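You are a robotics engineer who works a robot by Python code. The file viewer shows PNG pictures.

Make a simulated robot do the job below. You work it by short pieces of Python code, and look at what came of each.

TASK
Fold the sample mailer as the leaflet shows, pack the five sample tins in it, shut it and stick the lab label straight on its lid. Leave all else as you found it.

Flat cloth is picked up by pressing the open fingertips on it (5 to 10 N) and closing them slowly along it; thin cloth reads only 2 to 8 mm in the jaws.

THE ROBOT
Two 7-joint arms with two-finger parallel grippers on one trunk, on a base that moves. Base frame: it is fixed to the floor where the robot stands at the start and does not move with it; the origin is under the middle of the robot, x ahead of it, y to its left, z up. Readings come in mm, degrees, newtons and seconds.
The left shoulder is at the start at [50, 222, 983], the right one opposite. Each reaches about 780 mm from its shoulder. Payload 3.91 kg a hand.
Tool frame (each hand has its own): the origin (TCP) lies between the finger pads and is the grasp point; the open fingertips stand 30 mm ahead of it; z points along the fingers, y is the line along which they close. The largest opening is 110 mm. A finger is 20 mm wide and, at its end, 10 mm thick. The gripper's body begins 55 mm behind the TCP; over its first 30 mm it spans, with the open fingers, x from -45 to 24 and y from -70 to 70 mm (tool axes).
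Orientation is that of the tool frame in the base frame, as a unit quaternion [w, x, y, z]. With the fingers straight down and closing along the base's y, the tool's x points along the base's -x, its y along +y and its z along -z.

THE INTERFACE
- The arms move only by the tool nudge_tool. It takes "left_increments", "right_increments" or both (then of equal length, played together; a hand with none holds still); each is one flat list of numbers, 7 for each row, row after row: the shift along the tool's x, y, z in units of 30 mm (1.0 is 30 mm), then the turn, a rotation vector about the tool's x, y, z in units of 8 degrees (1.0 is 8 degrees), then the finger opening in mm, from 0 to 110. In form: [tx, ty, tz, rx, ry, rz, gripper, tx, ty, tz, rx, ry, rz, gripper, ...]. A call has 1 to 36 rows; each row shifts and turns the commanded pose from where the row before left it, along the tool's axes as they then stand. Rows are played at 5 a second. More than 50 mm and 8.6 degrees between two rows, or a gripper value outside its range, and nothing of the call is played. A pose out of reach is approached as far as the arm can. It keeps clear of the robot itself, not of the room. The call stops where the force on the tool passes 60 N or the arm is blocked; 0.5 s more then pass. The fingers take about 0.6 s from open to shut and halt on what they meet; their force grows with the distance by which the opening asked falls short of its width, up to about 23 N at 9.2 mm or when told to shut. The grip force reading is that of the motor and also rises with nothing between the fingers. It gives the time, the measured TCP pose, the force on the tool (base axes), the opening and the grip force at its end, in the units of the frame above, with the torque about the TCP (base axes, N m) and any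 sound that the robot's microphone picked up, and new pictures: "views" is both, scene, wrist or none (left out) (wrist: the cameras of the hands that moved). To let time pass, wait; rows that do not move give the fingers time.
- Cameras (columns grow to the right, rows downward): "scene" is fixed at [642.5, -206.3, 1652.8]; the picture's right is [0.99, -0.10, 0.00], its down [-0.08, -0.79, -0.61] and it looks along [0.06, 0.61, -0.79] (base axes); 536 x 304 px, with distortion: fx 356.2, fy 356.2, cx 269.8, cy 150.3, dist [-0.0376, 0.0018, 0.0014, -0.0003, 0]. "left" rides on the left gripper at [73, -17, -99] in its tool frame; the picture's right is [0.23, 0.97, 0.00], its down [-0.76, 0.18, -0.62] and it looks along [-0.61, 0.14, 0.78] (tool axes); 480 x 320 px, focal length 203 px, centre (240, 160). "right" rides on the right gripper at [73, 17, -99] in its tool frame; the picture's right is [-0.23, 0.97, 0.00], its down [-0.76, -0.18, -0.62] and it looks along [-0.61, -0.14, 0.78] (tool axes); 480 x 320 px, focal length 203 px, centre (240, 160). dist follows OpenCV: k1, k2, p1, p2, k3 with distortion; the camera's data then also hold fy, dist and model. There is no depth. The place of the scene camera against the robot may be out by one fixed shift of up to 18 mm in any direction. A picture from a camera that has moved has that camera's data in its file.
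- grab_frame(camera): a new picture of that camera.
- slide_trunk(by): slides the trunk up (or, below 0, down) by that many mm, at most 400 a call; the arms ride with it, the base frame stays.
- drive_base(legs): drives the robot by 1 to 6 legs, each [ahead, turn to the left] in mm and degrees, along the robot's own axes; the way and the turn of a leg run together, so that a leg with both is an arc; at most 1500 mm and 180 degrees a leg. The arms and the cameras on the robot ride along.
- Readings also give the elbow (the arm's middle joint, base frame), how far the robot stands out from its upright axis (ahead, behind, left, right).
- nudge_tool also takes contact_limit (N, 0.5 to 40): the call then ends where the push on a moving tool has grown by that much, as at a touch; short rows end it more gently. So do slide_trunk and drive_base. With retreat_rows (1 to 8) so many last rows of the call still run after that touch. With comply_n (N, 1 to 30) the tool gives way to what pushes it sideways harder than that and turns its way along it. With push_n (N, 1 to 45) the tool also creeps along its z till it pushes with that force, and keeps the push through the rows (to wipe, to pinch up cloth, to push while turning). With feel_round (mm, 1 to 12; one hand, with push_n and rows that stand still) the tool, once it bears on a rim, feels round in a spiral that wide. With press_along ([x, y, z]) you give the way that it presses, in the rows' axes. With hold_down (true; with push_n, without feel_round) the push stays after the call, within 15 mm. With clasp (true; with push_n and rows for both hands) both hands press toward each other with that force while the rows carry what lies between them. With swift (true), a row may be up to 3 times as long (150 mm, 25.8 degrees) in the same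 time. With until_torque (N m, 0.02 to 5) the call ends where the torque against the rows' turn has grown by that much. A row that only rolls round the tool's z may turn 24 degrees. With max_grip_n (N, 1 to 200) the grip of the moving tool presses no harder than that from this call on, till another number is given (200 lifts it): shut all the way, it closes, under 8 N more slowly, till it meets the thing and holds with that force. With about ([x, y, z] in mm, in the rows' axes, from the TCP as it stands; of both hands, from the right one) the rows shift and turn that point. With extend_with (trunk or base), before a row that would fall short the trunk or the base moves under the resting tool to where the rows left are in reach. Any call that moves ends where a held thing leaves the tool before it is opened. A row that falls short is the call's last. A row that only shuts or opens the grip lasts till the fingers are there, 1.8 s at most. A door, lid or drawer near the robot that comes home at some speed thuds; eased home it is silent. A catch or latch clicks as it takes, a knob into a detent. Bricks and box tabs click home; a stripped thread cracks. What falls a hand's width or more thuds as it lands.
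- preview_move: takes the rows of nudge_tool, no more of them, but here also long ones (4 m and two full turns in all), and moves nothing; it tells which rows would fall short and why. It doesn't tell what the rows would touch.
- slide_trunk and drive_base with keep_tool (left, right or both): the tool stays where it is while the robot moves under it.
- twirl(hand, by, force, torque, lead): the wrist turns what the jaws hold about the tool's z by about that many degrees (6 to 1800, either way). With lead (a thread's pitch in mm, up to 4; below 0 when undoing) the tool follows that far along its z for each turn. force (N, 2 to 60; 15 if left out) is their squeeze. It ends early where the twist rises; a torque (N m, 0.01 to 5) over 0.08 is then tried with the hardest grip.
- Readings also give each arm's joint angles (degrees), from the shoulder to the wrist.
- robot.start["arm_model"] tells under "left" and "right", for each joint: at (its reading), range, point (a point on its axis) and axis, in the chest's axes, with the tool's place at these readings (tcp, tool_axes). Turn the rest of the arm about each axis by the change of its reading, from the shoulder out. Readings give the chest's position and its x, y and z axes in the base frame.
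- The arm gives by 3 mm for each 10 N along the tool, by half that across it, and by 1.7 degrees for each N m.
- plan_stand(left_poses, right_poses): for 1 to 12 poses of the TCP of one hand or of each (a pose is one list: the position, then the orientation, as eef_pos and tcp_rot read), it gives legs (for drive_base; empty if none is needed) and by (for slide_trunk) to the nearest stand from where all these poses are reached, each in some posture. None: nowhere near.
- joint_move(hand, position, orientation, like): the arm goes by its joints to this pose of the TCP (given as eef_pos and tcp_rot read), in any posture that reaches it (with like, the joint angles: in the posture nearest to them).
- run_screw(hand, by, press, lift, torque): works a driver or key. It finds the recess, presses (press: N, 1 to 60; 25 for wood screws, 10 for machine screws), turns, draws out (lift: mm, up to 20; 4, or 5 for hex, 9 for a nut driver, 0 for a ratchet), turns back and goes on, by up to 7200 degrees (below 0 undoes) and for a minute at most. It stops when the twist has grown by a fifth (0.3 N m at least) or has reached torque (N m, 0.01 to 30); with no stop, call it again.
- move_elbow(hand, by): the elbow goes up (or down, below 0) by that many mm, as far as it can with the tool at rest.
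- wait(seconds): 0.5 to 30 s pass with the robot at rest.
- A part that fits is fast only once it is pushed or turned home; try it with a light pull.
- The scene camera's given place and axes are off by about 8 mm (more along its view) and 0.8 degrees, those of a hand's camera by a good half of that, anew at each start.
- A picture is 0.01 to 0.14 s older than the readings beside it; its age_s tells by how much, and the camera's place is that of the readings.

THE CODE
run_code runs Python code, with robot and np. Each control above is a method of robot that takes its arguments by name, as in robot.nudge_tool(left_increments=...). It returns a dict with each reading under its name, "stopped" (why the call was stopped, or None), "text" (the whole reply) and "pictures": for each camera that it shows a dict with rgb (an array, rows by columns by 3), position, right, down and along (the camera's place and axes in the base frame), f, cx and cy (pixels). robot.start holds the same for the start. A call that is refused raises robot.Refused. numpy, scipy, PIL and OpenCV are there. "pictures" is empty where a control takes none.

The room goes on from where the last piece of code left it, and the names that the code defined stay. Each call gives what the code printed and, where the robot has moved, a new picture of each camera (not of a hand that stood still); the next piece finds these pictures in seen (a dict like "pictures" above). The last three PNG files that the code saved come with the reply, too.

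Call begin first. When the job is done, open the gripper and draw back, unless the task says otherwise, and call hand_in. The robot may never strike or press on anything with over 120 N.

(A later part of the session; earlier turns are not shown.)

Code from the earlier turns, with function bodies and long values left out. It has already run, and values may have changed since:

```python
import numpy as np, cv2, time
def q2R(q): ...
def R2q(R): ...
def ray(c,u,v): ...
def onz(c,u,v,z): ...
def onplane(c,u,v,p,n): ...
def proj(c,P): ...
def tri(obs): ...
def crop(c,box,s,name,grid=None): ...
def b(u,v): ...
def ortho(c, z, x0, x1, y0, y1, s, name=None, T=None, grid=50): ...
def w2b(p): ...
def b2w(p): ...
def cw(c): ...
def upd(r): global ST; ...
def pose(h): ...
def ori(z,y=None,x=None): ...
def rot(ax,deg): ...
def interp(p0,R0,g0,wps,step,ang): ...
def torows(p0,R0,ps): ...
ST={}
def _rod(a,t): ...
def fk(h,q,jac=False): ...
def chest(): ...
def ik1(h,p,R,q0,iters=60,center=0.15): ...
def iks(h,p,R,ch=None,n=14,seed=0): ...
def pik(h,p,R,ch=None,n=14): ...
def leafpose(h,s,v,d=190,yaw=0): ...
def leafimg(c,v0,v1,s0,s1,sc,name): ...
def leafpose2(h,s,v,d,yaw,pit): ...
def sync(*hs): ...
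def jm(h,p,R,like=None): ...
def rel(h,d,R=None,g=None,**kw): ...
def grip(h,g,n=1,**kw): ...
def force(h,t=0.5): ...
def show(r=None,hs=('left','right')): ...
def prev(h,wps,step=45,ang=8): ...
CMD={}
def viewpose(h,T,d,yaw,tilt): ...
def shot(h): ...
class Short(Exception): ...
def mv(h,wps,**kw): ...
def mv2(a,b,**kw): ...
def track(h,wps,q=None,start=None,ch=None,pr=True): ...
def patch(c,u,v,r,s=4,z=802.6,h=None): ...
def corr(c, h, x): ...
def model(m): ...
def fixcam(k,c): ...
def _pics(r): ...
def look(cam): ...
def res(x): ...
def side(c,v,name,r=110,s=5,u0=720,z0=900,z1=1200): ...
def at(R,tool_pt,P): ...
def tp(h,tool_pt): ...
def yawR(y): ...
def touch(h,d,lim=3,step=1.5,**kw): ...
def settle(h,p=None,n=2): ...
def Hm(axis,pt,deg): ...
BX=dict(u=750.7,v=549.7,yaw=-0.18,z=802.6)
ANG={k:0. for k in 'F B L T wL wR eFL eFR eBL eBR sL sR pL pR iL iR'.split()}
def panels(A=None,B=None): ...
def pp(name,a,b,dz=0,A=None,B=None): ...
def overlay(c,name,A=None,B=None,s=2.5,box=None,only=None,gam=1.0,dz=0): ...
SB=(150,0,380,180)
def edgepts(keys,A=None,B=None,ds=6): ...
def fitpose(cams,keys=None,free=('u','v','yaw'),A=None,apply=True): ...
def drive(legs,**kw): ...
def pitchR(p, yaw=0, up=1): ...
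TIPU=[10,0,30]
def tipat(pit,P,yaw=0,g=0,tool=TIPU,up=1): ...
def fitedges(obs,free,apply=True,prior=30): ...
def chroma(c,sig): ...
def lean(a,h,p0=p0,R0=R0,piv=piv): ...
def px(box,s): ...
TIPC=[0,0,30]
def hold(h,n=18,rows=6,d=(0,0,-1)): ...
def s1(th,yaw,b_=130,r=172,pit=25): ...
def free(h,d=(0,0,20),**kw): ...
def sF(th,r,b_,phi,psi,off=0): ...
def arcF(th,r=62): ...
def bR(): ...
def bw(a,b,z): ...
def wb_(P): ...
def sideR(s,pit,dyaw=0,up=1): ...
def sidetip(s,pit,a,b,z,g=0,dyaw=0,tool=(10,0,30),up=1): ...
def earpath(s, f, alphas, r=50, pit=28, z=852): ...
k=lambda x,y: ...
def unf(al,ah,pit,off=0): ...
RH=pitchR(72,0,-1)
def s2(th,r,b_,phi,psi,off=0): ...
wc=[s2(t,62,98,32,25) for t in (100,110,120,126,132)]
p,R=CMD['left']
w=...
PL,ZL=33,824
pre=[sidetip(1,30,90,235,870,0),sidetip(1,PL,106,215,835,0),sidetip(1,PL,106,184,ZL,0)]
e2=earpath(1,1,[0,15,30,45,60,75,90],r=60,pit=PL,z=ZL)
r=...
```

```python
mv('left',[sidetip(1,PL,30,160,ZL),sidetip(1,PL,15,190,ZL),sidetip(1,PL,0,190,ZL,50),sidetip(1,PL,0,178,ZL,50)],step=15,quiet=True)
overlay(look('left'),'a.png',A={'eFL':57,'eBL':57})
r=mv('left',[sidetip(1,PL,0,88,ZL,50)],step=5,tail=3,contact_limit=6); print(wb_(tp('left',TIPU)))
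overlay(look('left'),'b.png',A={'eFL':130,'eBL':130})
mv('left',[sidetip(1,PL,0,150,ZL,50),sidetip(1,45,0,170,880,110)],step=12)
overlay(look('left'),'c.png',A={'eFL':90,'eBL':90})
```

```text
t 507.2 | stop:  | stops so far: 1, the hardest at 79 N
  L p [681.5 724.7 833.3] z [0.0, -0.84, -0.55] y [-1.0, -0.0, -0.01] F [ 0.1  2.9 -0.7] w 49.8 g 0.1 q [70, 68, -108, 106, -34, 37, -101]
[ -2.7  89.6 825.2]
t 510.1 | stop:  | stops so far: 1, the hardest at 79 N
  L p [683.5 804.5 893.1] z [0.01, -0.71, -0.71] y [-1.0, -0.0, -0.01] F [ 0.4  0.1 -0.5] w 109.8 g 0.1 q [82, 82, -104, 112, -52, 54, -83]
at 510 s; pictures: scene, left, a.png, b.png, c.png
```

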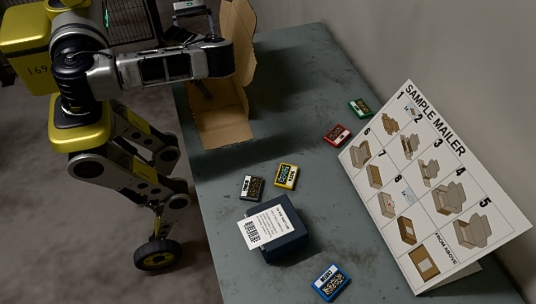

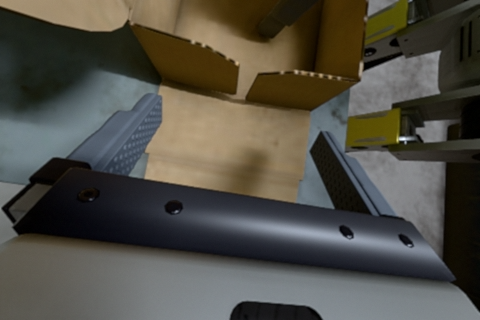

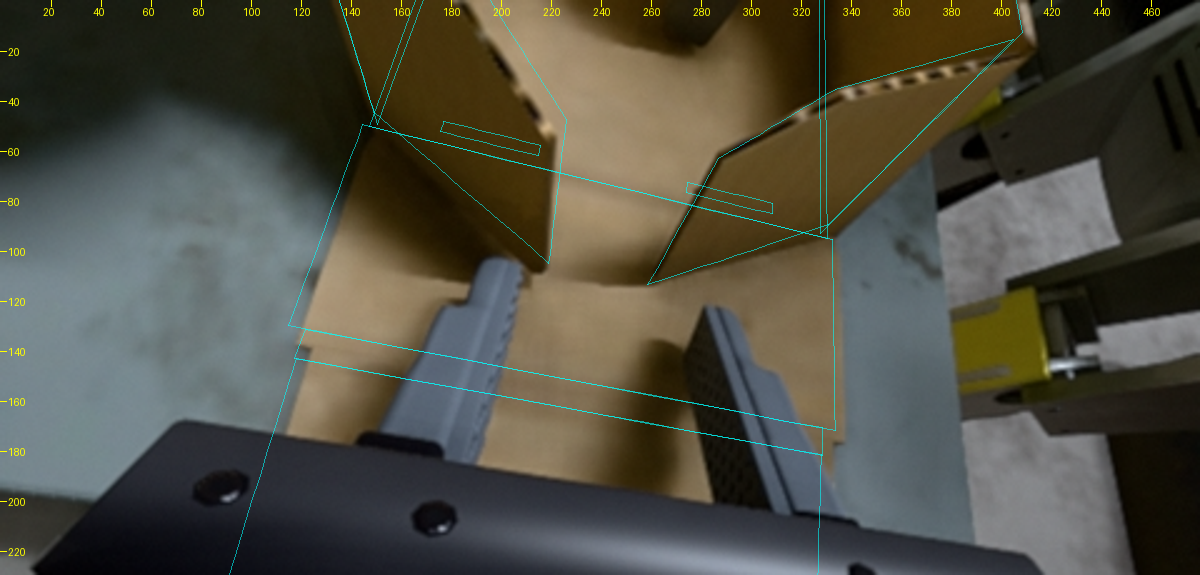

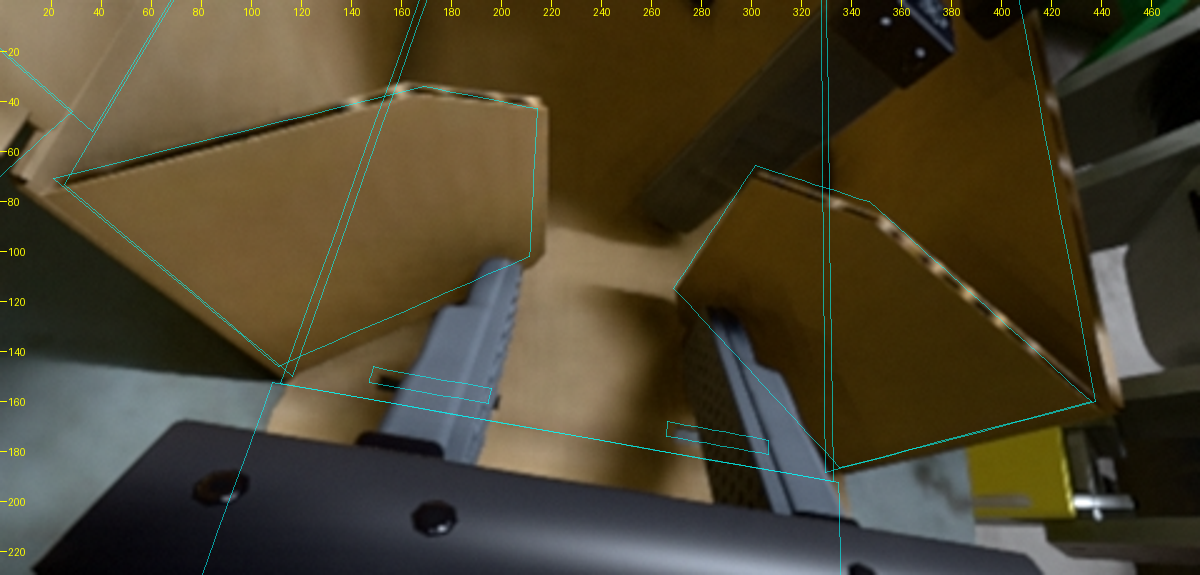

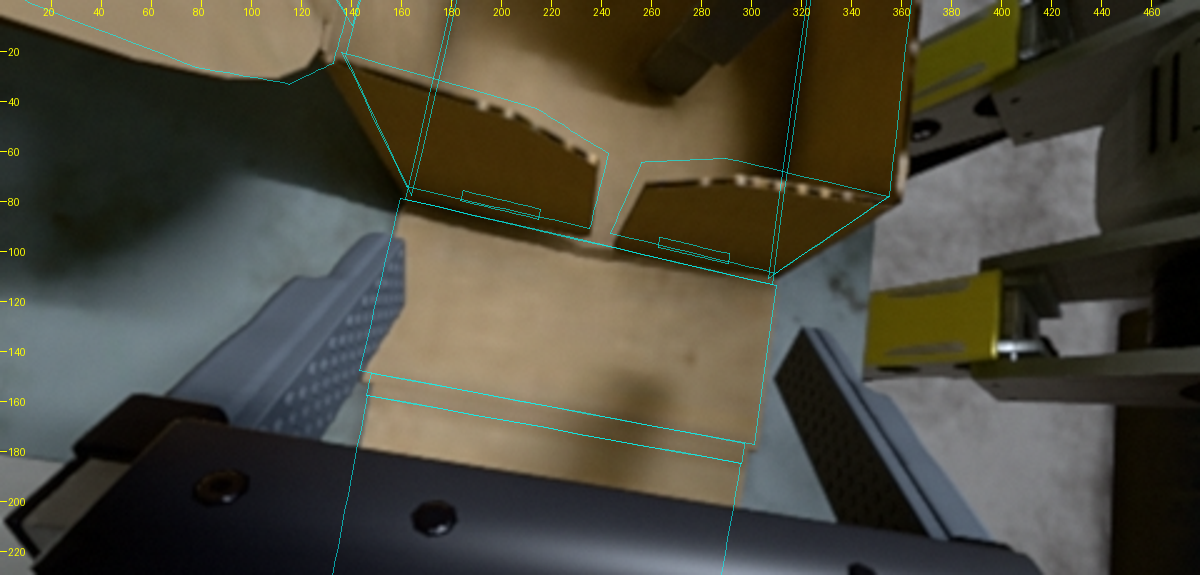

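```python
BX.update(u=683.5,v=606)
mv('left',[sidetip(1,PL,0,150,ZL,50)],step=15,quiet=True)
r=mv('left',[sidetip(1,PL,0,81,ZL,50)],step=5,tail=3,contact_limit=6); print(wb_(tp('left',TIPU)))
mv('left',[sidetip(1,PL,0,150,ZL,50),sidetip(1,45,0,170,880,110)],step=12,quiet=True)
overlay(look('left'),'c.png',A={'eFL':90,'eBL':90})
free('right',[0,0,25])
w=[(at(RH,TIPC,bw(-18,-8,915)),RH,100),(bw(-30,-150,990),yawR(50),0),(bw(-40,-250,970),yawR(90),0)]
track('right',w); mv('right',w,quiet=True)
drive([[-70,0]],keep_tool='both')
pre=[sidetip(-1,35,-104,235,890),sidetip(-1,PL,-106,184,ZL)]
e1=earpath(-1,-1,[0,15,30,45,60,75,90],r=60,pit=PL,z=ZL)
mid=[sidetip(-1,PL,-20,175,ZL),sidetip(-1,PL,0,225,835),sidetip(-1,PL,106,225,835),sidetip(-1,PL,106,184,ZL)]
e2=earpath(-1,1,[0,15,30,45,60,75,90],r=60,pit=PL,z=ZL)
o=pik('right',*pre[0][:2])
for q,_,_ in o[:4]: track('right',pre[1:]+e1+mid+e2,q=q,start=pre[0][:2])
o2=pik('left',at(RH,TIPC,bw(-18,8,910)),RH)
```

```text
t 515.1 | stop:  | stops so far: 1, the hardest at 79 N
  L p [682.3 719.2 831.3] z [-0.0, -0.84, -0.55] y [-1.0, 0.0, 0.0] F [ 0.   2.5 -1.4] w 50.2 g 0.0 q [71, 67, -109, 107, -34, 37, -100]
[ -1.6  82.6 823.2]
right track: max err 0.0 worst (9, [105, 59, -102, 135, 96, -85, -14]) end [105, 59, -102, 135, 96, -85, -14]
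t 524.7 | stop:  | stops so far: 1, the hardest at 79 N
  L p [682.6 806.7 890.8] z [0.0, -0.7, -0.71] y [-1.0, -0.0, -0.0] F [-0.4  0.9 -0.4] w 110.2 g 0.1 q [83, 70, -102, 96, -47, 59, -84]
  R p [640.2 355.3 966.7] z [0.0, 0.0, -1.0] y [-1.0, -0.0, -0.0] F [-0.7  0.2 -0.5] w 0.1 g 17.8 q [98, 54, -94, 120, 95, -90, -24]
 chest [ 263.   549.1 1130.9] hd 0.2
r [ 21  83 -43 121 130 -51  99] margin 23 elbow [ 347.   34. 1091.]
r [ 64  85 -89 121 -45  47 -86] margin 23 elbow [ 356.   33. 1112.]
r [ -7  67  -6 121 115 -65 110] margin 23 elbow [ 322.   53. 1013.]
r [ -6  71  -9 121 -62  62 -72] margin 23 elbow [ 326.   47. 1031.]
right track: max err 0.0 worst (24, [20, 79, -45, 120, 125, -49, 100]) end [39, 43, -53, 89, 108, -59, 109]
right track: max err 0.0 worst (24, [61, 82, -90, 120, -46, 43, -87]) end [59, 48, -83, 89, -51, 46, -81]
right track: max err 0.0 worst (24, [-4, 64, -12, 120, 111, -63, 110]) end [35, 40, -46, 89, 103, -63, 110]
right track: max err 0.0 worst (24, [-3, 67, -16, 120, -67, 60, -72]) end [38, 42, -51, 89, -73, 60, -71]
l [ 94  29 -96 120  72 -85  92] margin 24 elbow [ 580.  901. 1145.]
l [ 103   28 -105  120 -103   77  -86] margin 24 elbow [ 578.  894. 1185.]
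at 525 s; pictures: scene, right, left, c.png
```

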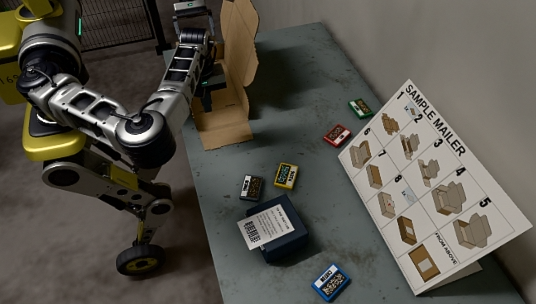

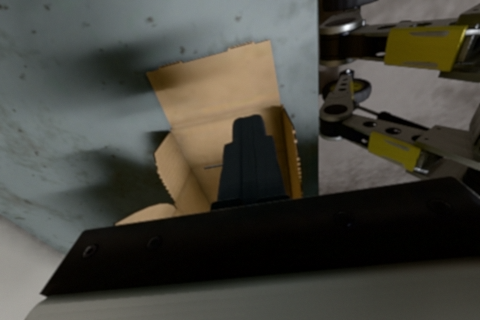

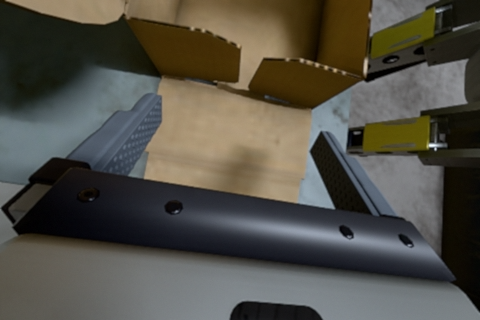

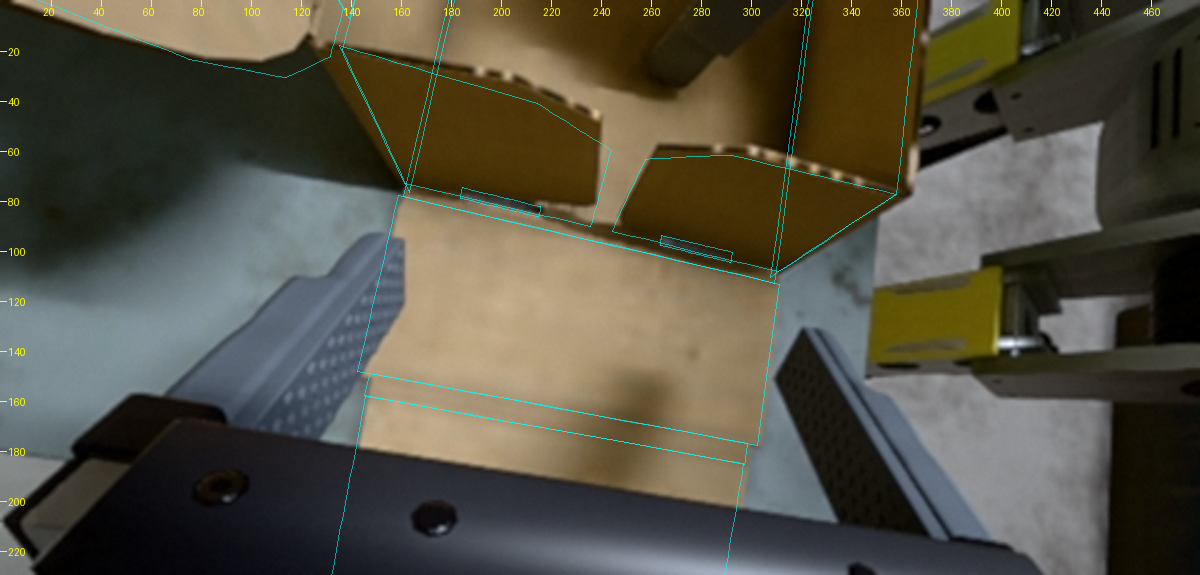

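```python
ANG.update(eFL=94,eBL=95,F=87,B=87)
w=[(np.array([660,830,990.]),pitchR(65,-90,1),100),(np.array([650,740,1000.]),yawR(-90+170*0) if False else rot([0,0,1],60)@pitchR(85,-90,1),100)]
# turn the left hand the other way round: camera from inward to the robot's side
w=[(np.array([660,830,990.]),pitchR(70,-90,1),100),(np.array([650,780,990.]),pitchR(88,-135,1),100),(np.array([645,700,980.]),pitchR(85,0,-1),100),(at(RH,TIPC,bw(-18,8,910)),RH,100)]
q,e,m=track('left',w)
if e>1 or m<5:
    mv('left',w[:1],quiet=True); jm('left',[650,720,1000],RH,[103,28,-105,120,-103,77,-86]); mv('left',w[-1:],quiet=True)
else: mv('left',w,quiet=True)
mv('left',[(at(RH,TIPC,bw(-18,8,822)),RH,100)],step=20,quiet=True)
touch('left',[0,0,-22],5,step=1.3); hold('left',18)
mv('right',[(bw(-60,-330,990),yawR(90),0)],quiet=True)
s_=sidetip(-1,35,-70,280,950)
jm('right',s_[0],s_[1],[64,85,-89,121,-45,47,-86])
mv('right',pre,step=20)
overlay(look('right'),'a.png');
```

```text
left track: max err 0.0 worst (23, [104, 34, -103, 121, -97, 78, -93]) end [102, 28, -105, 120, -103, 77, -86]
t 535.2 | stop: stopped in row 17 (left hand): the force on the tool changed by as much as was asked; the commanded pose now l | stops so far: 1, the hardest at 79 N
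  L p [656.1 613.1 833.9] z [0.31, -0.0, -0.95] y [-0.0, 1.0, -0.0] F [-0.7 -0.4  0.2] w 100.0 g 0.1 q [88, 26, -112, 116, -121, 72, -82]
t 536.6 | stop:  | stops so far: 1, the hardest at 79 N
  L p [656.5 613.2 833.5] z [0.32, 0.0, -0.95] y [-0.0, 1.0, 0.0] F [-1.5  2.3 17. ] w 99.9 g 0.0 q [88, 26, -112, 116, -122, 72, -82]
t 542.2 | stop:  | stops so far: 1, the hardest at 79 N
  R p [612.2 296.3 959.1] z [0.01, 0.82, -0.57] y [1.0, -0.01, 0.0] F [-0.6  0.4  0.7] w 0.1 g 18.1 q [81, 87, -93, 113, -39, 62, -83]
t 544.7 | stop:  | stops so far: 1, the hardest at 79 N
  R p [577.6 391.  830.8] z [0.0, 0.84, -0.55] y [1.0, -0.0, 0.0] F [-0.1 -0.1 -0.5] w 0.1 g 17.5 q [63, 73, -101, 117, -45, 33, -91]
at 545 s; pictures: scene, right, left, a.png
```

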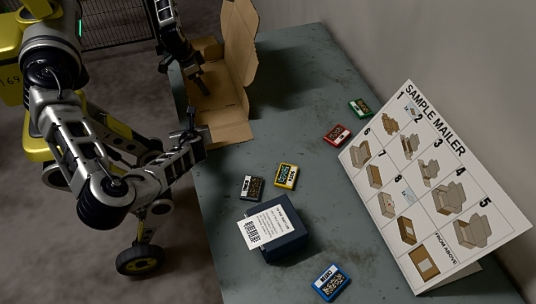

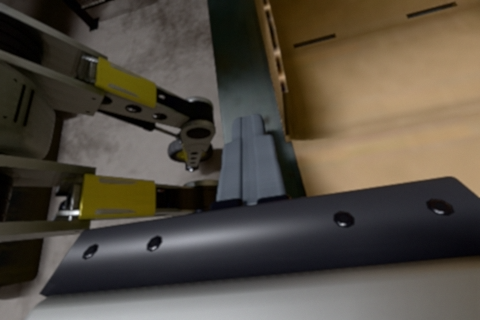

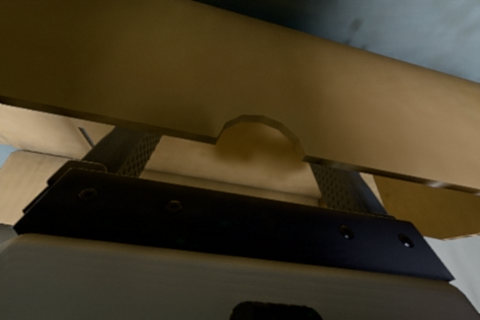

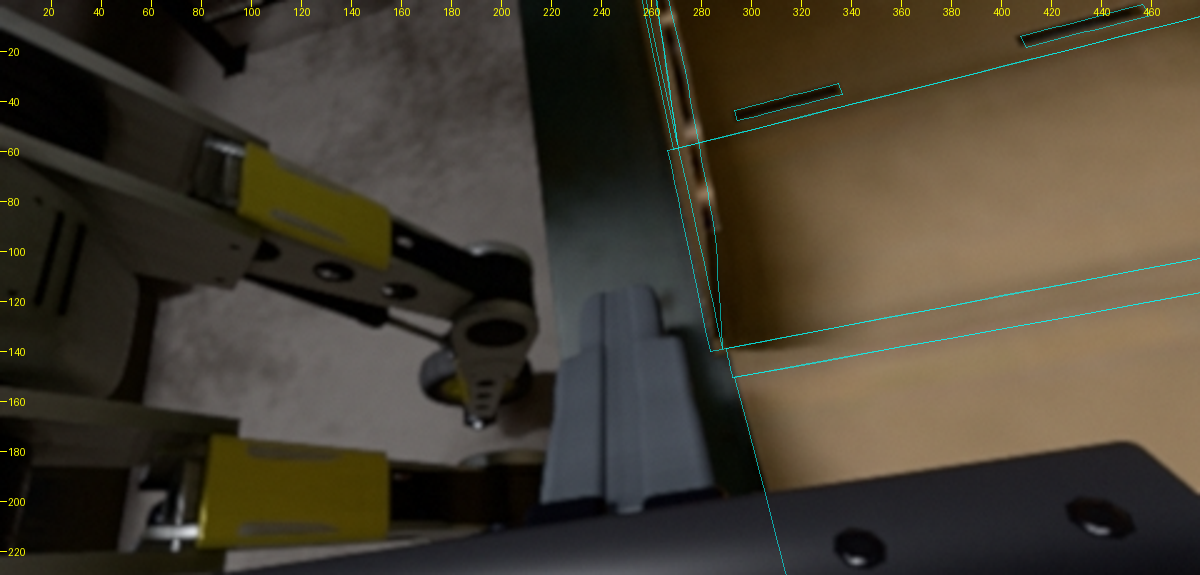

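```python
r=mv('right',e1,step=4,contact_limit=5)
overlay(look('right'),'a.png',A={'eFR':90})
if not r['stopped']:
    mv('right',mid,step=15,quiet=True)
    r=mv('right',e2,step=4,contact_limit=5)
    overlay(look('right'),'b.png',A={'eFR':55,'eBR':90})
if not r['stopped']:
    mv('right',[sidetip(-1,PL,30,160,ZL),sidetip(-1,PL,15,190,ZL),sidetip(-1,PL,0,190,ZL,50),sidetip(-1,PL,0,180,ZL,50)],step=15,quiet=True)
    overlay(look('right'),'c.png',A={'eFR':55,'eBR':55})
```

```text
t 550.4 | stop:  | stops so far: 1, the hardest at 79 N
  R p [651.4 447.9 832.3] z [0.0, 0.84, -0.54] y [1.0, -0.0, 0.0] F [-0.6 -0.7 -0.6] w 0.1 g 18.3 q [68, 56, -101, 104, -44, 33, -84]
t 560.5 | stop:  | stops so far: 1, the hardest at 79 N
  R p [713.3 448.5 830.9] z [0.01, 0.84, -0.54] y [1.0, -0.0, 0.01] F [ 1.  -0.   0.9] w 0.1 g 17.9 q [70, 48, -99, 89, -37, 40, -89]
at 562 s; pictures: scene, right, a.png, b.png, c.png
```

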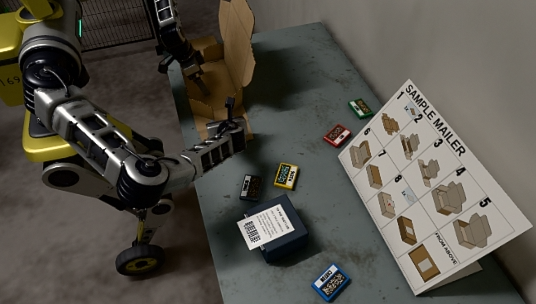

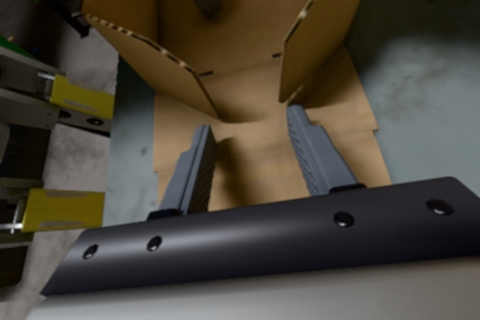

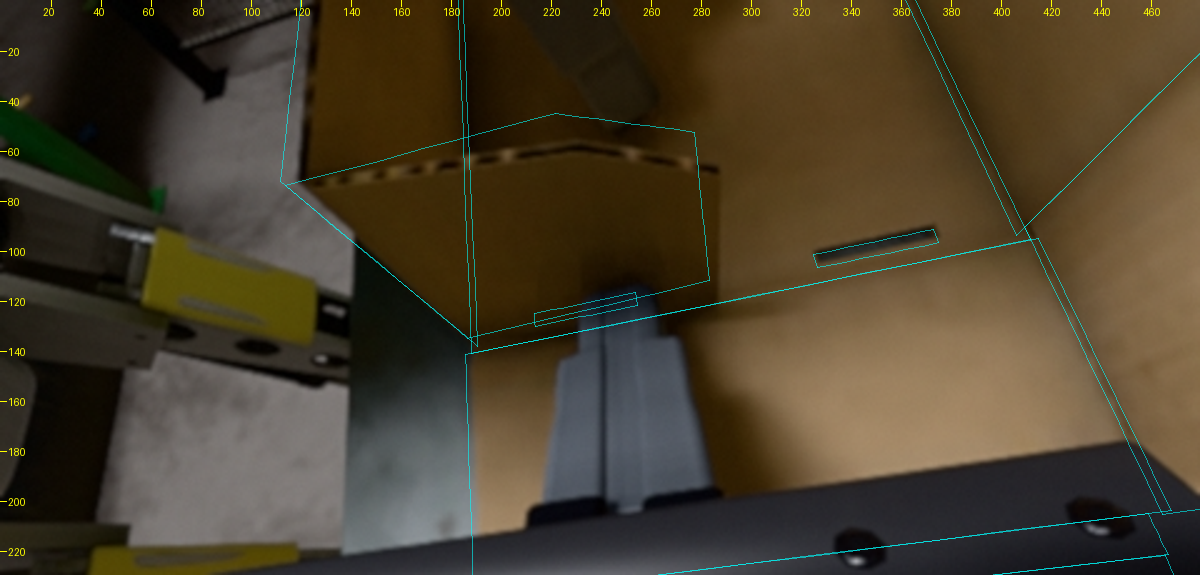

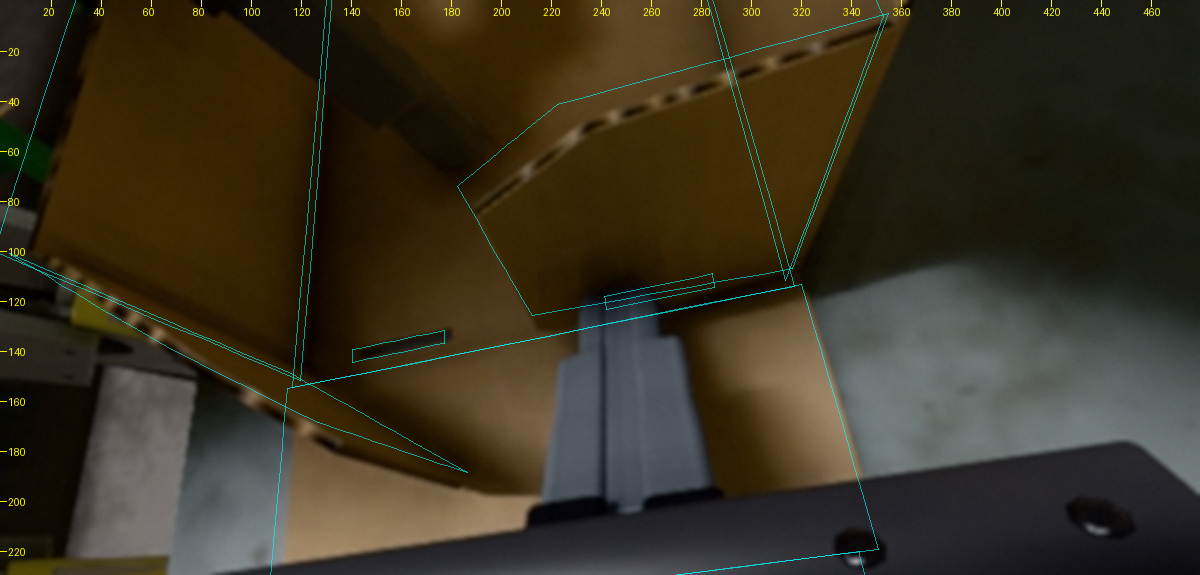

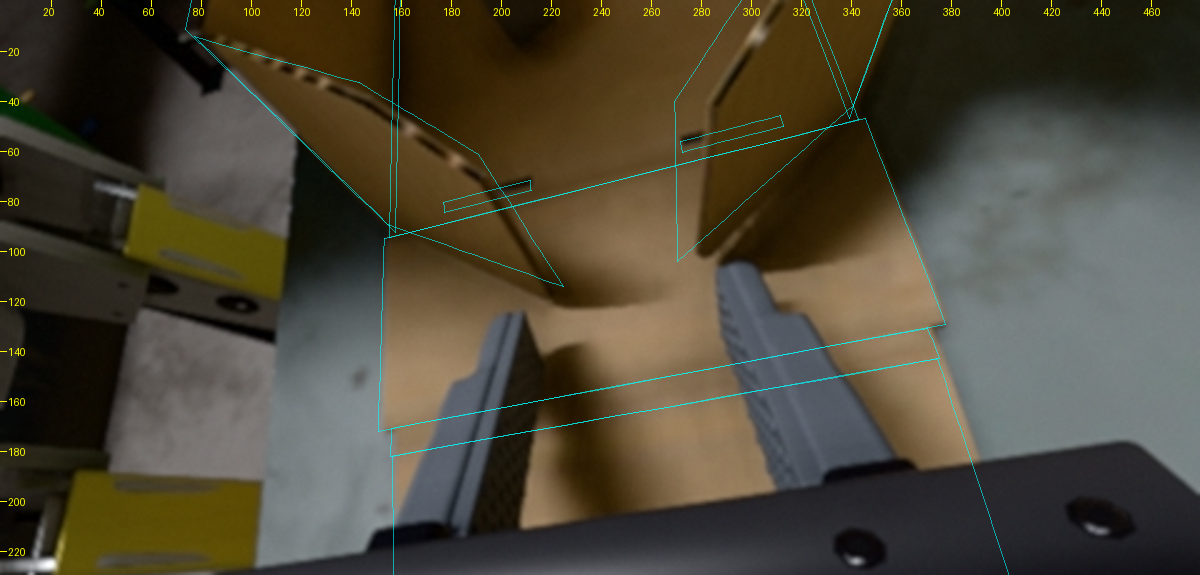

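```python
mv('right',[sidetip(-1,PL,1,180,ZL,70),sidetip(-1,PL,1,179,ZL,70)],quiet=True)
r=mv('right',[sidetip(-1,PL,1,130,ZL,70),sidetip(-1,PL,1,120,ZL,50),sidetip(-1,PL,1,82,ZL,50)],step=5,tail=3,contact_limit=7); print(wb_(tp('right',TIPU)))
overlay(look('right'),'b.png',A={'eFR':136,'eBR':136})
mv('right',[sidetip(-1,PL,0,150,ZL,50),sidetip(-1,45,0,170,880,110)],step=12,quiet=True)
overlay(look('right'),'c.png',A={'eFR':93,'eBR':93})
```

```text
t 567.8 | stop:  | stops so far: 1, the hardest at 79 N
  R p [686.  492.3 832.3] z [0.0, 0.84, -0.55] y [1.0, -0.0, 0.0] F [-0.9 -1.3 -0.7] w 49.8 g 0.0 q [71, 46, -102, 96, -43, 31, -81]
[  2.8 -83.1 824.3]
at 571 s; pictures: scene, right, b.png, c.png
```

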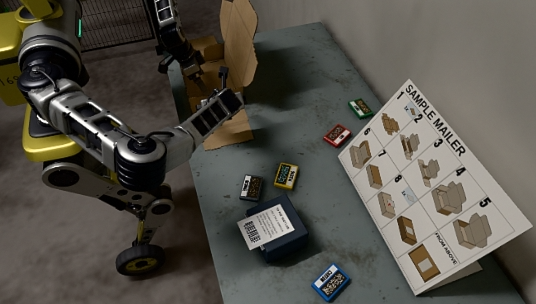

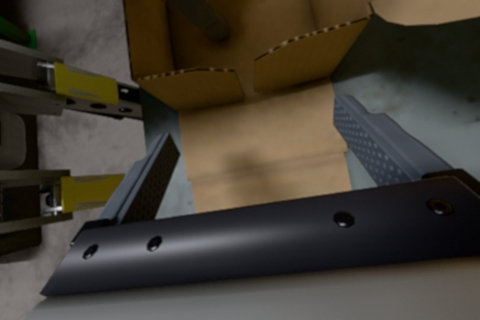

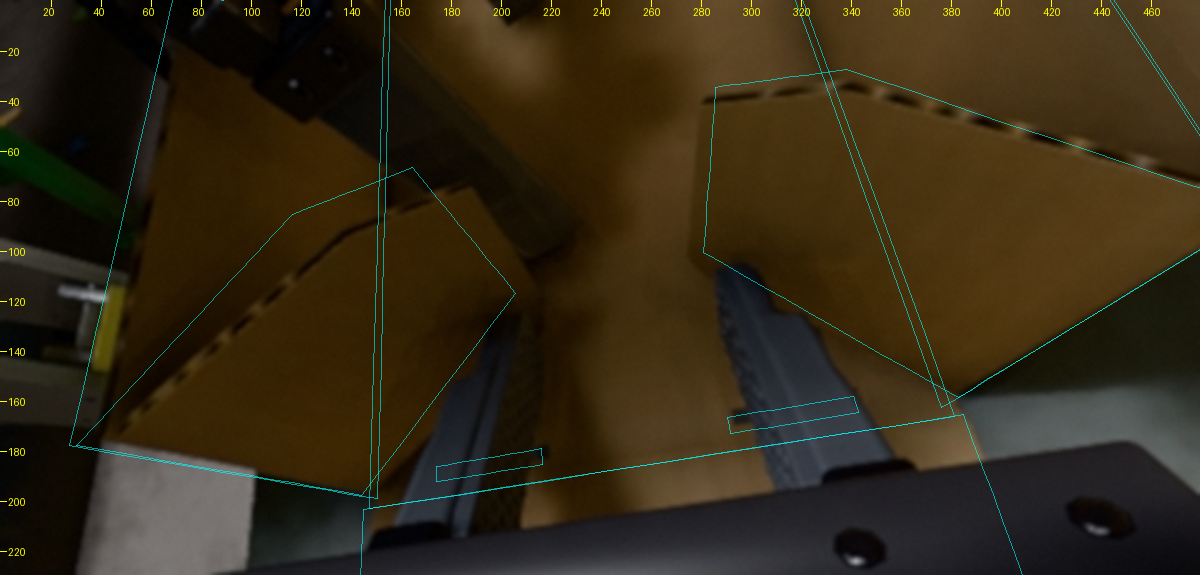

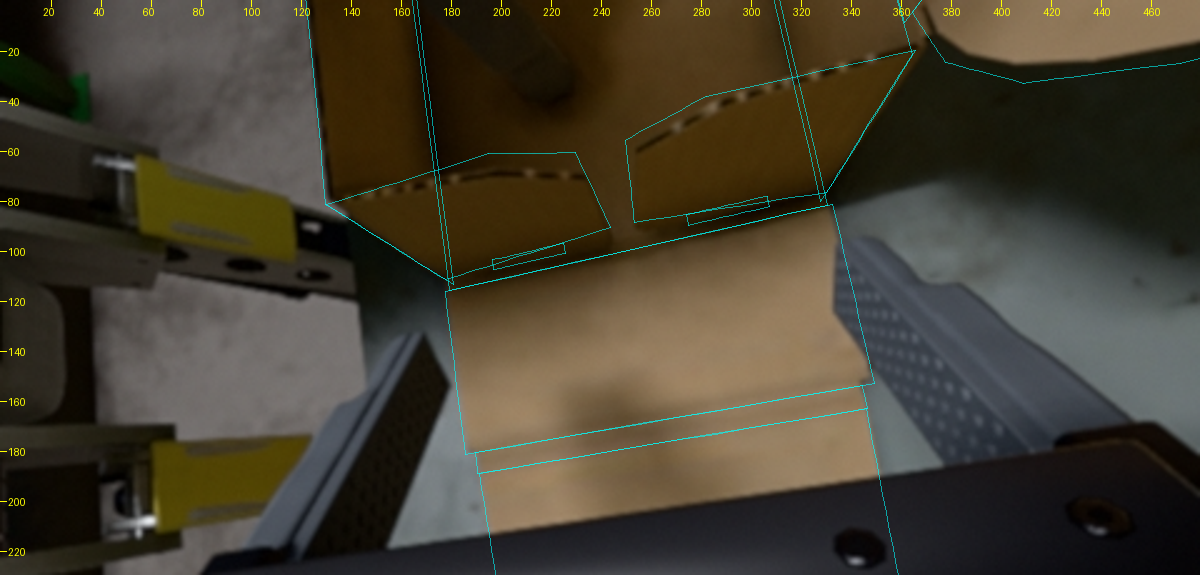

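```python
mv('right',[sidetip(-1,PL,-2,150,ZL,50)],step=15,quiet=True)
r=mv('right',[sidetip(-1,PL,-3,79,ZL,50)],step=5,tail=3,contact_limit=7); print(wb_(tp('right',TIPU)))
mv('right',[sidetip(-1,PL,0,150,ZL,50),sidetip(-1,45,0,170,880,110)],step=12,quiet=True)
overlay(look('right'),'c.png',A={'eFR':93,'eBR':93,'F':88})
ANG.update(eFR=94,eBR=93)
def rollR(s,p):
    # fingers inward and p degrees down, closing in the side's cross-section, camera to the robot
    z=bR()@[0,-s*np.cos(np.radians(p)),-np.sin(np.radians(p))]
    return ori(z,x=bR()@[-1,0,0])
def rollpose(s,I,p,w,a=0):
    # I: (b, height over the card) of the upper finger's pad edge
    R=rollR(s,p); e=bR()@[0,-s*np.sin(np.radians(p)),np.cos(np.radians(p))]
    P=bw(a,s*I[0],802.6+I[1])-e*w/2
    return (P-R@[0,0,30],R,w)
def rollIO(s,I,O,a=0):
    I=np.array(I,float);O=np.array(O,float); return rollpose(s,I,np.degrees(np.arctan2(O[0]-I[0],I[1]-O[1])),float(np.linalg.norm(I-O)),a)
def ph1(s,th,p,w=0,r=135):
    t=np.radians(th); C=np.array([126.5+r*np.cos(t)+3*np.sin(t),r*np.sin(t)-3*np.cos(t)])
    return rollpose(s,C-10*np.array([-np.sin(np.radians(p)),np.cos(np.radians(p))]),p,w)
s_=1
P0=[rollpose(1,(310,40),10,0),rollpose(1,(310,-32),8,0),rollpose(1,(263,-32),8,0)]
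P1=[ph1(1,t,8) for t in (0,15,30,45)]+[ph1(1,60,10,20),ph1(1,75,14,45),ph1(1,90,20,62)]
P2=[rollIO(1,I,O) for I,O in (((105,124),(141,65)),((81,114),(135,60)),((68,95),(132.5,55)),((64,77),(131.5,52)))]
P3=[rollIO(1,I,O) for I,O in (((67,58),(131.5,45)),((79,37),(131.5,33)),((99,24),(131.5,24)),((112,22),(131.5,22)))]
o=pik('left',*P0[0][:2])
for q,_,_ in o[:4]: track('left',P0[1:]+P1+P2+P3,q=q,start=P0[0][:2])
```

```text
t 575.9 | stop:  | stops so far: 1, the hardest at 79 N
  R p [679.1 497.3 833.5] z [0.0, 0.84, -0.55] y [1.0, -0.0, 0.0] F [ 0.  -2.6  0.4] w 49.5 g 0.1 q [72, 46, -103, 98, -44, 30, -79]
[ -4.  -78.2 825.5]
l [ 59  52 -98  28  -4 109 142] margin 6 elbow [ 476.  995. 1025.]
l [  69   49 -134   28 -158 -110  -46] margin 5 elbow [ 495.  988. 1042.]
l [  44   49  -43   28  137 -113  -28] margin 2 elbow [461. 986. 989.]
left track: max err 1420.2 worst (1, [53, 38, -97, 3, -1, 114, 138]) end [66, -22, -80, 3, -62, 114, -171]
left track: max err 1148.1 worst (1, [55, 39, -134, 5, -147, -114, -45]) end [-65, -22, -134, 3, -139, -114, 171]
left track: max err 1222.3 worst (1, [52, 39, -43, 4, 127, -114, -40]) end [169, -22, -55, 3, 96, -114, -171]
at 579 s; pictures: scene, c.png
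```

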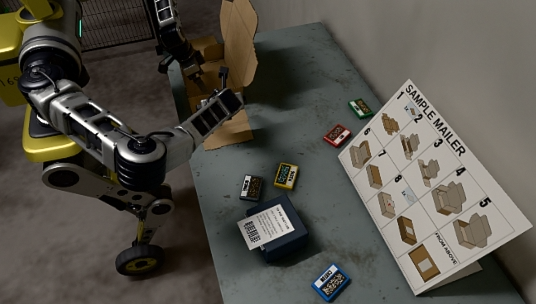

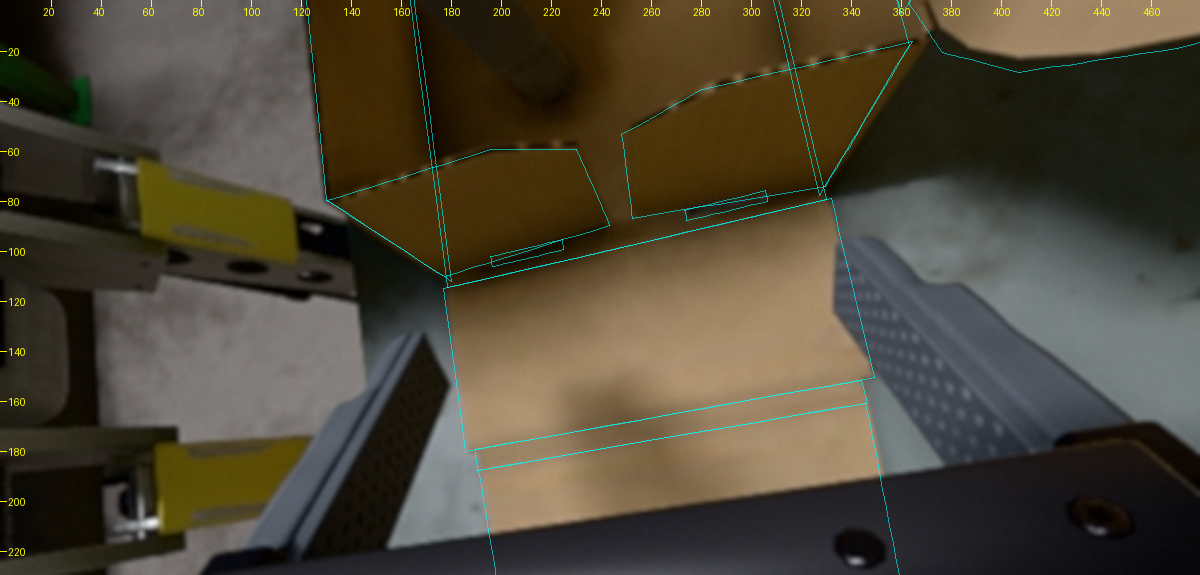

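```python
def sidepaths(s,a=0):
    P0=[rollpose(s,(320,60),42,0,a),rollpose(s,(312,-34),40,0,a),rollpose(s,(270,-34),40,0,a)]
    P1=[ph1(s,t,40) for t in (0,15,30,45)]+[ph1(s,60,40,20),ph1(s,75,40,45),ph1(s,90,40,62)]
    P2=[rollIO(s,I,O,a) for I,O in (((105,124),(152,68)),((81,114),(137,60)),((68,95),(132.5,55)),((64,77),(131.5,52)))]
    P3=[rollIO(s,I,O,a) for I,O in (((67,58),(131.5,45)),((79,37),(131.5,33)),((99,24),(131.5,24)),((112,22),(131.5,22)))]
    return P0,P1,P2,P3
P0,P1,P2,P3=sidepaths(1)
for du in (0,40):
    ch=(chest()[0]+[du,0,0],chest()[1]); print('du',du)
    o=pik('left',*P0[0][:2],ch=ch)
    for q,_,_ in o[:3]: track('left',P0[1:]+P1+P2+P3,q=q,start=P0[0][:2],ch=ch)
```

```text
du 0
l [ 47  69 -52  68 126 -89 -10] margin 26 elbow [ 404. 1044. 1055.]
l [ 100   15  130   68 -105 -102  -74] margin 13 elbow [ 590.  865. 1164.]
l [  88   71 -113   68  -32   79  160] margin 12 elbow [ 421. 1047. 1117.]
l [ -63  138  -10   68 -153  -77  -55] margin 3 elbow [ 514.  972. 1210.]
left track: max err 0.0 worst (26, [72, 44, -82, 106, 76, -89, 61]) end [73, 45, -84, 106, 77, -87, 60]
left track: max err 198.5 worst (1, [119, -22, 144, 105, -95, -80, -69]) end [125, -22, 146, 111, -110, -41, -47]
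left track: max err 342.5 worst (1, [96, 72, -117, 87, -33, 67, 171]) end [141, -4, -146, 120, 6, 20, 171]
du 40
l [ 26  75 -32  79 125 -87  -8] margin 28 elbow [ 402. 1055. 1055.]
l [ 104   15  131   79 -110  -99  -82] margin 16 elbow [ 627.  865. 1182.]
l [  85   80 -107   79  -37   77  162] margin 10 elbow [ 418. 1060. 1116.]
l [ -56  137  -17   79 -153  -73  -60] margin 10 elbow [ 537.  978. 1231.]
left track: max err 0.0 worst (22, [64, 47, -75, 115, 72, -93, 65]) end [66, 48, -78, 115, 73, -91, 65]
left track: max err 224.3 worst (1, [123, -22, 146, 115, -95, -78, -76]) end [129, -22, 146, 122, -102, -38, -57]
left track: max err 316.3 worst (1, [93, 80, -112, 96, -38, 66, 171]) end [142, -4, -146, 127, 9, 15, 171]
at 579 s; pictures: none, as the robot has not moved
```

```python
free('left',[0,0,25])
mv('left',[(at(RH,TIPC,bw(-18,8,930)),RH,60),(np.array([640,780,1010.]),pitchR(85,0,-1),0)],quiet=True)
s_=rollpose(1,(300,150),55,0)
jm('left',s_[0],s_[1],[60,69,-62,80,115,-89,0])
w=[(bw(-20,-220,980),sideR(-1,60),70)]
mv('right',w,quiet=True)
w=[(np.array([645,420,1000.]),pitchR(88,135,1),70),(np.array([645,480,985.]),pitchR(85,0,-1),70),(at(RH,TIPC,bw(-15,-50,915)),RH,70)]
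q,e,m=track('right',w)
if e<1 and m>5:
    mv('right',w,quiet=True)
    mv('right',[(at(RH,TIPC,bw(-15,-50,822)),RH,70)],step=20,quiet=True)
    touch('right',[0,0,-22],5,step=1.3); hold('right',18)
    mv('left',P0[:1],quiet=True)
    overlay(look('left'),'a.png');overlay(look('scene'),'b.png',box=SB,s=5);
```

```text
t 587.4 | stop:  | stops so far: 1, the hardest at 79 N
  L p [686.  922.9 976.9] z [-0.0, -0.57, -0.82] y [0.01, 0.82, -0.57] F [-0.2  0.1 -0.4] w 0.0 g 18.3 q [65, 75, -57, 86, 118, -92, 11]
right track: max err 0.0 worst (30, [109, 29, -102, 114, -81, 80, -97]) end [105, 13, -107, 110, -99, 75, -81]
t 598.4 | stop: stopped in row 15 (right hand): the force on the tool changed by as much as was asked; the commanded pose now  | stops so far: 1, the hardest at 79 N
  R p [659.6 556.7 834.6] z [0.31, -0.0, -0.95] y [0.0, 1.0, 0.0] F [0.2 0.1 1.6] w 70.0 g 0.0 q [96, 8, -119, 106, -112, 65, -74]
t 599.8 | stop:  | stops so far: 1, the hardest at 79 N
  R p [659.5 556.8 834.3] z [0.32, -0.0, -0.95] y [0.0, 1.0, -0.0] F [-2.  -3.1 18. ] w 70.0 g 0.0 q [96, 8, -119, 106, -112, 65, -73]
at 601 s; pictures: scene, right, left, a.png, b.png
```

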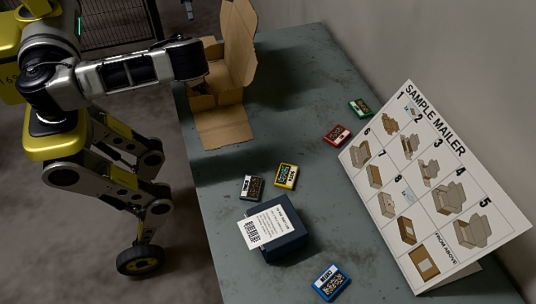

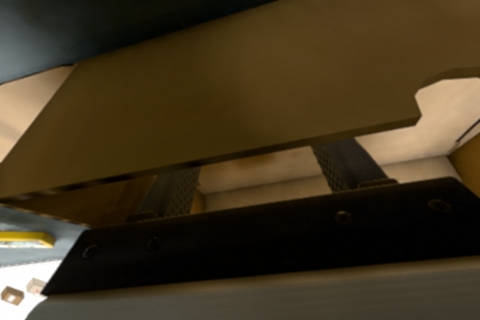

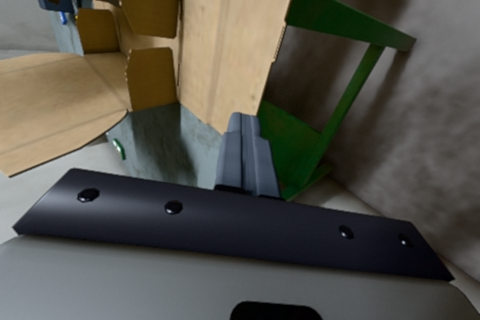

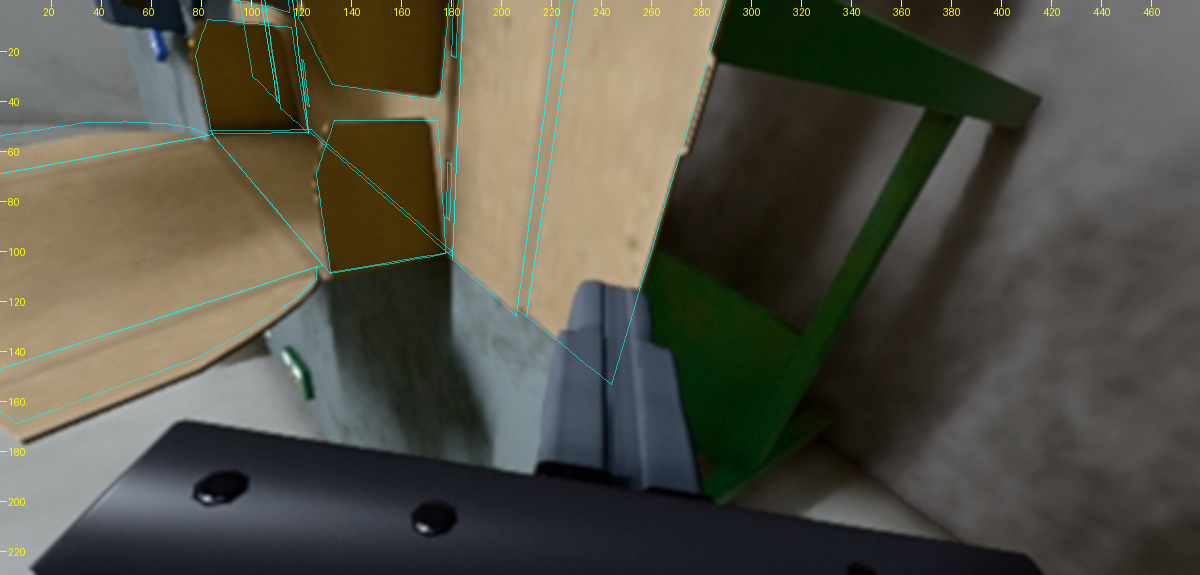

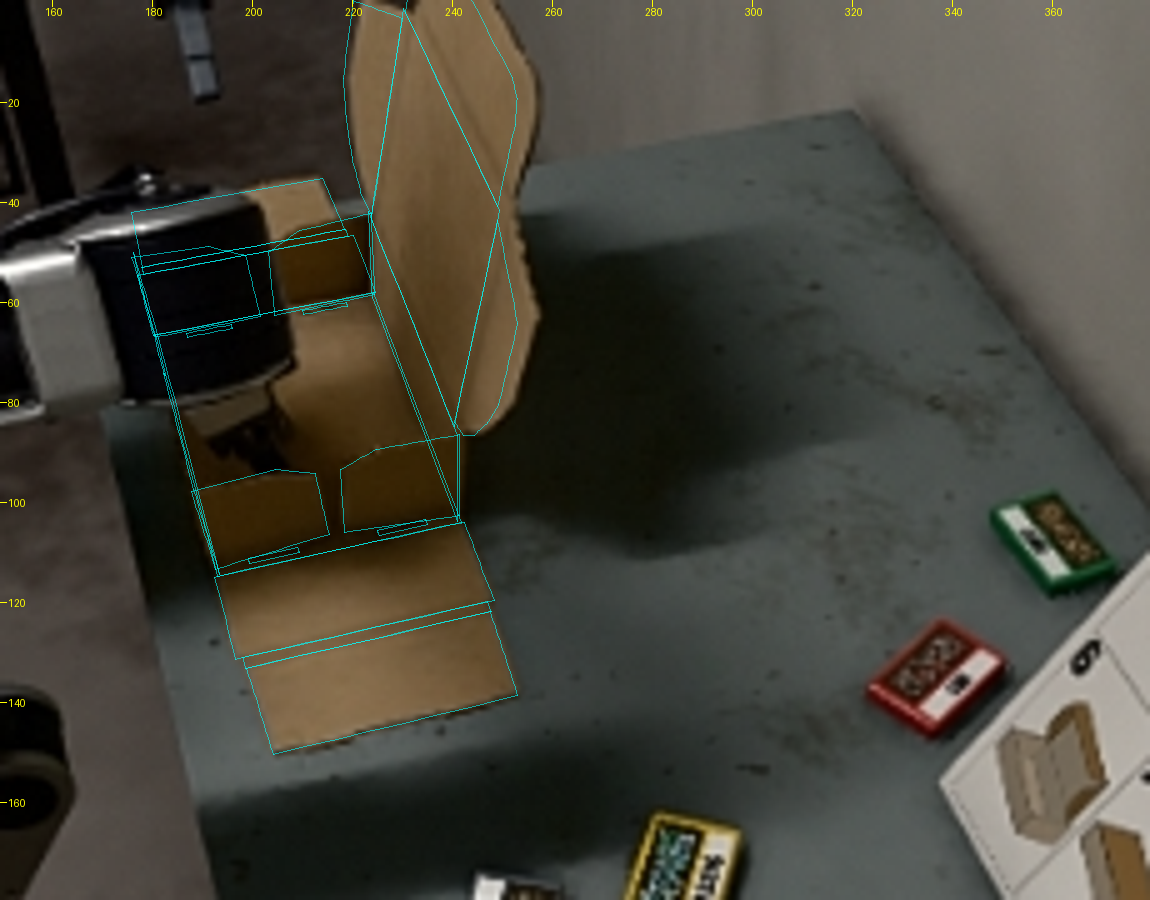

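```python
ANG['L']=-14
mv('left',P0[1:],step=15,quiet=True)
r=mv('left',P1[:4],step=5,contact_limit=7)
overlay(look('left'),'a.png',A={'sL':40,'pL':8,'iL':8})
if not r['stopped']:
    r=mv('left',P1[4:],step=5,contact_limit=7)
    overlay(look('left'),'b.png',A={'sL':80,'pL':10,'iL':10})
    overlay(look('scene'),'c.png',box=SB,s=5,A={'sL':80,'pL':10,'iL':10});
```

```text
t 610.1 | stop:  | stops so far: 1, the hardest at 79 N
  L p [684.  860.4 909. ] z [-0.01, -0.76, -0.65] y [0.0, 0.65, -0.76] F [-0.8  0.2 -1.4] w 0.0 g 18.0 q [52, 71, -60, 87, 129, -76, 2]
t 613.9 | stop:  | stops so far: 1, the hardest at 79 N
  L p [683.8 786.  925. ] z [-0.0, -0.77, -0.64] y [0.01, 0.64, -0.77] F [0.5 1.4 0.8] w 62.0 g 0.1 q [54, 68, -60, 98, 124, -69, 15]
at 614 s; pictures: scene, left, a.png, b.png, c.png
```

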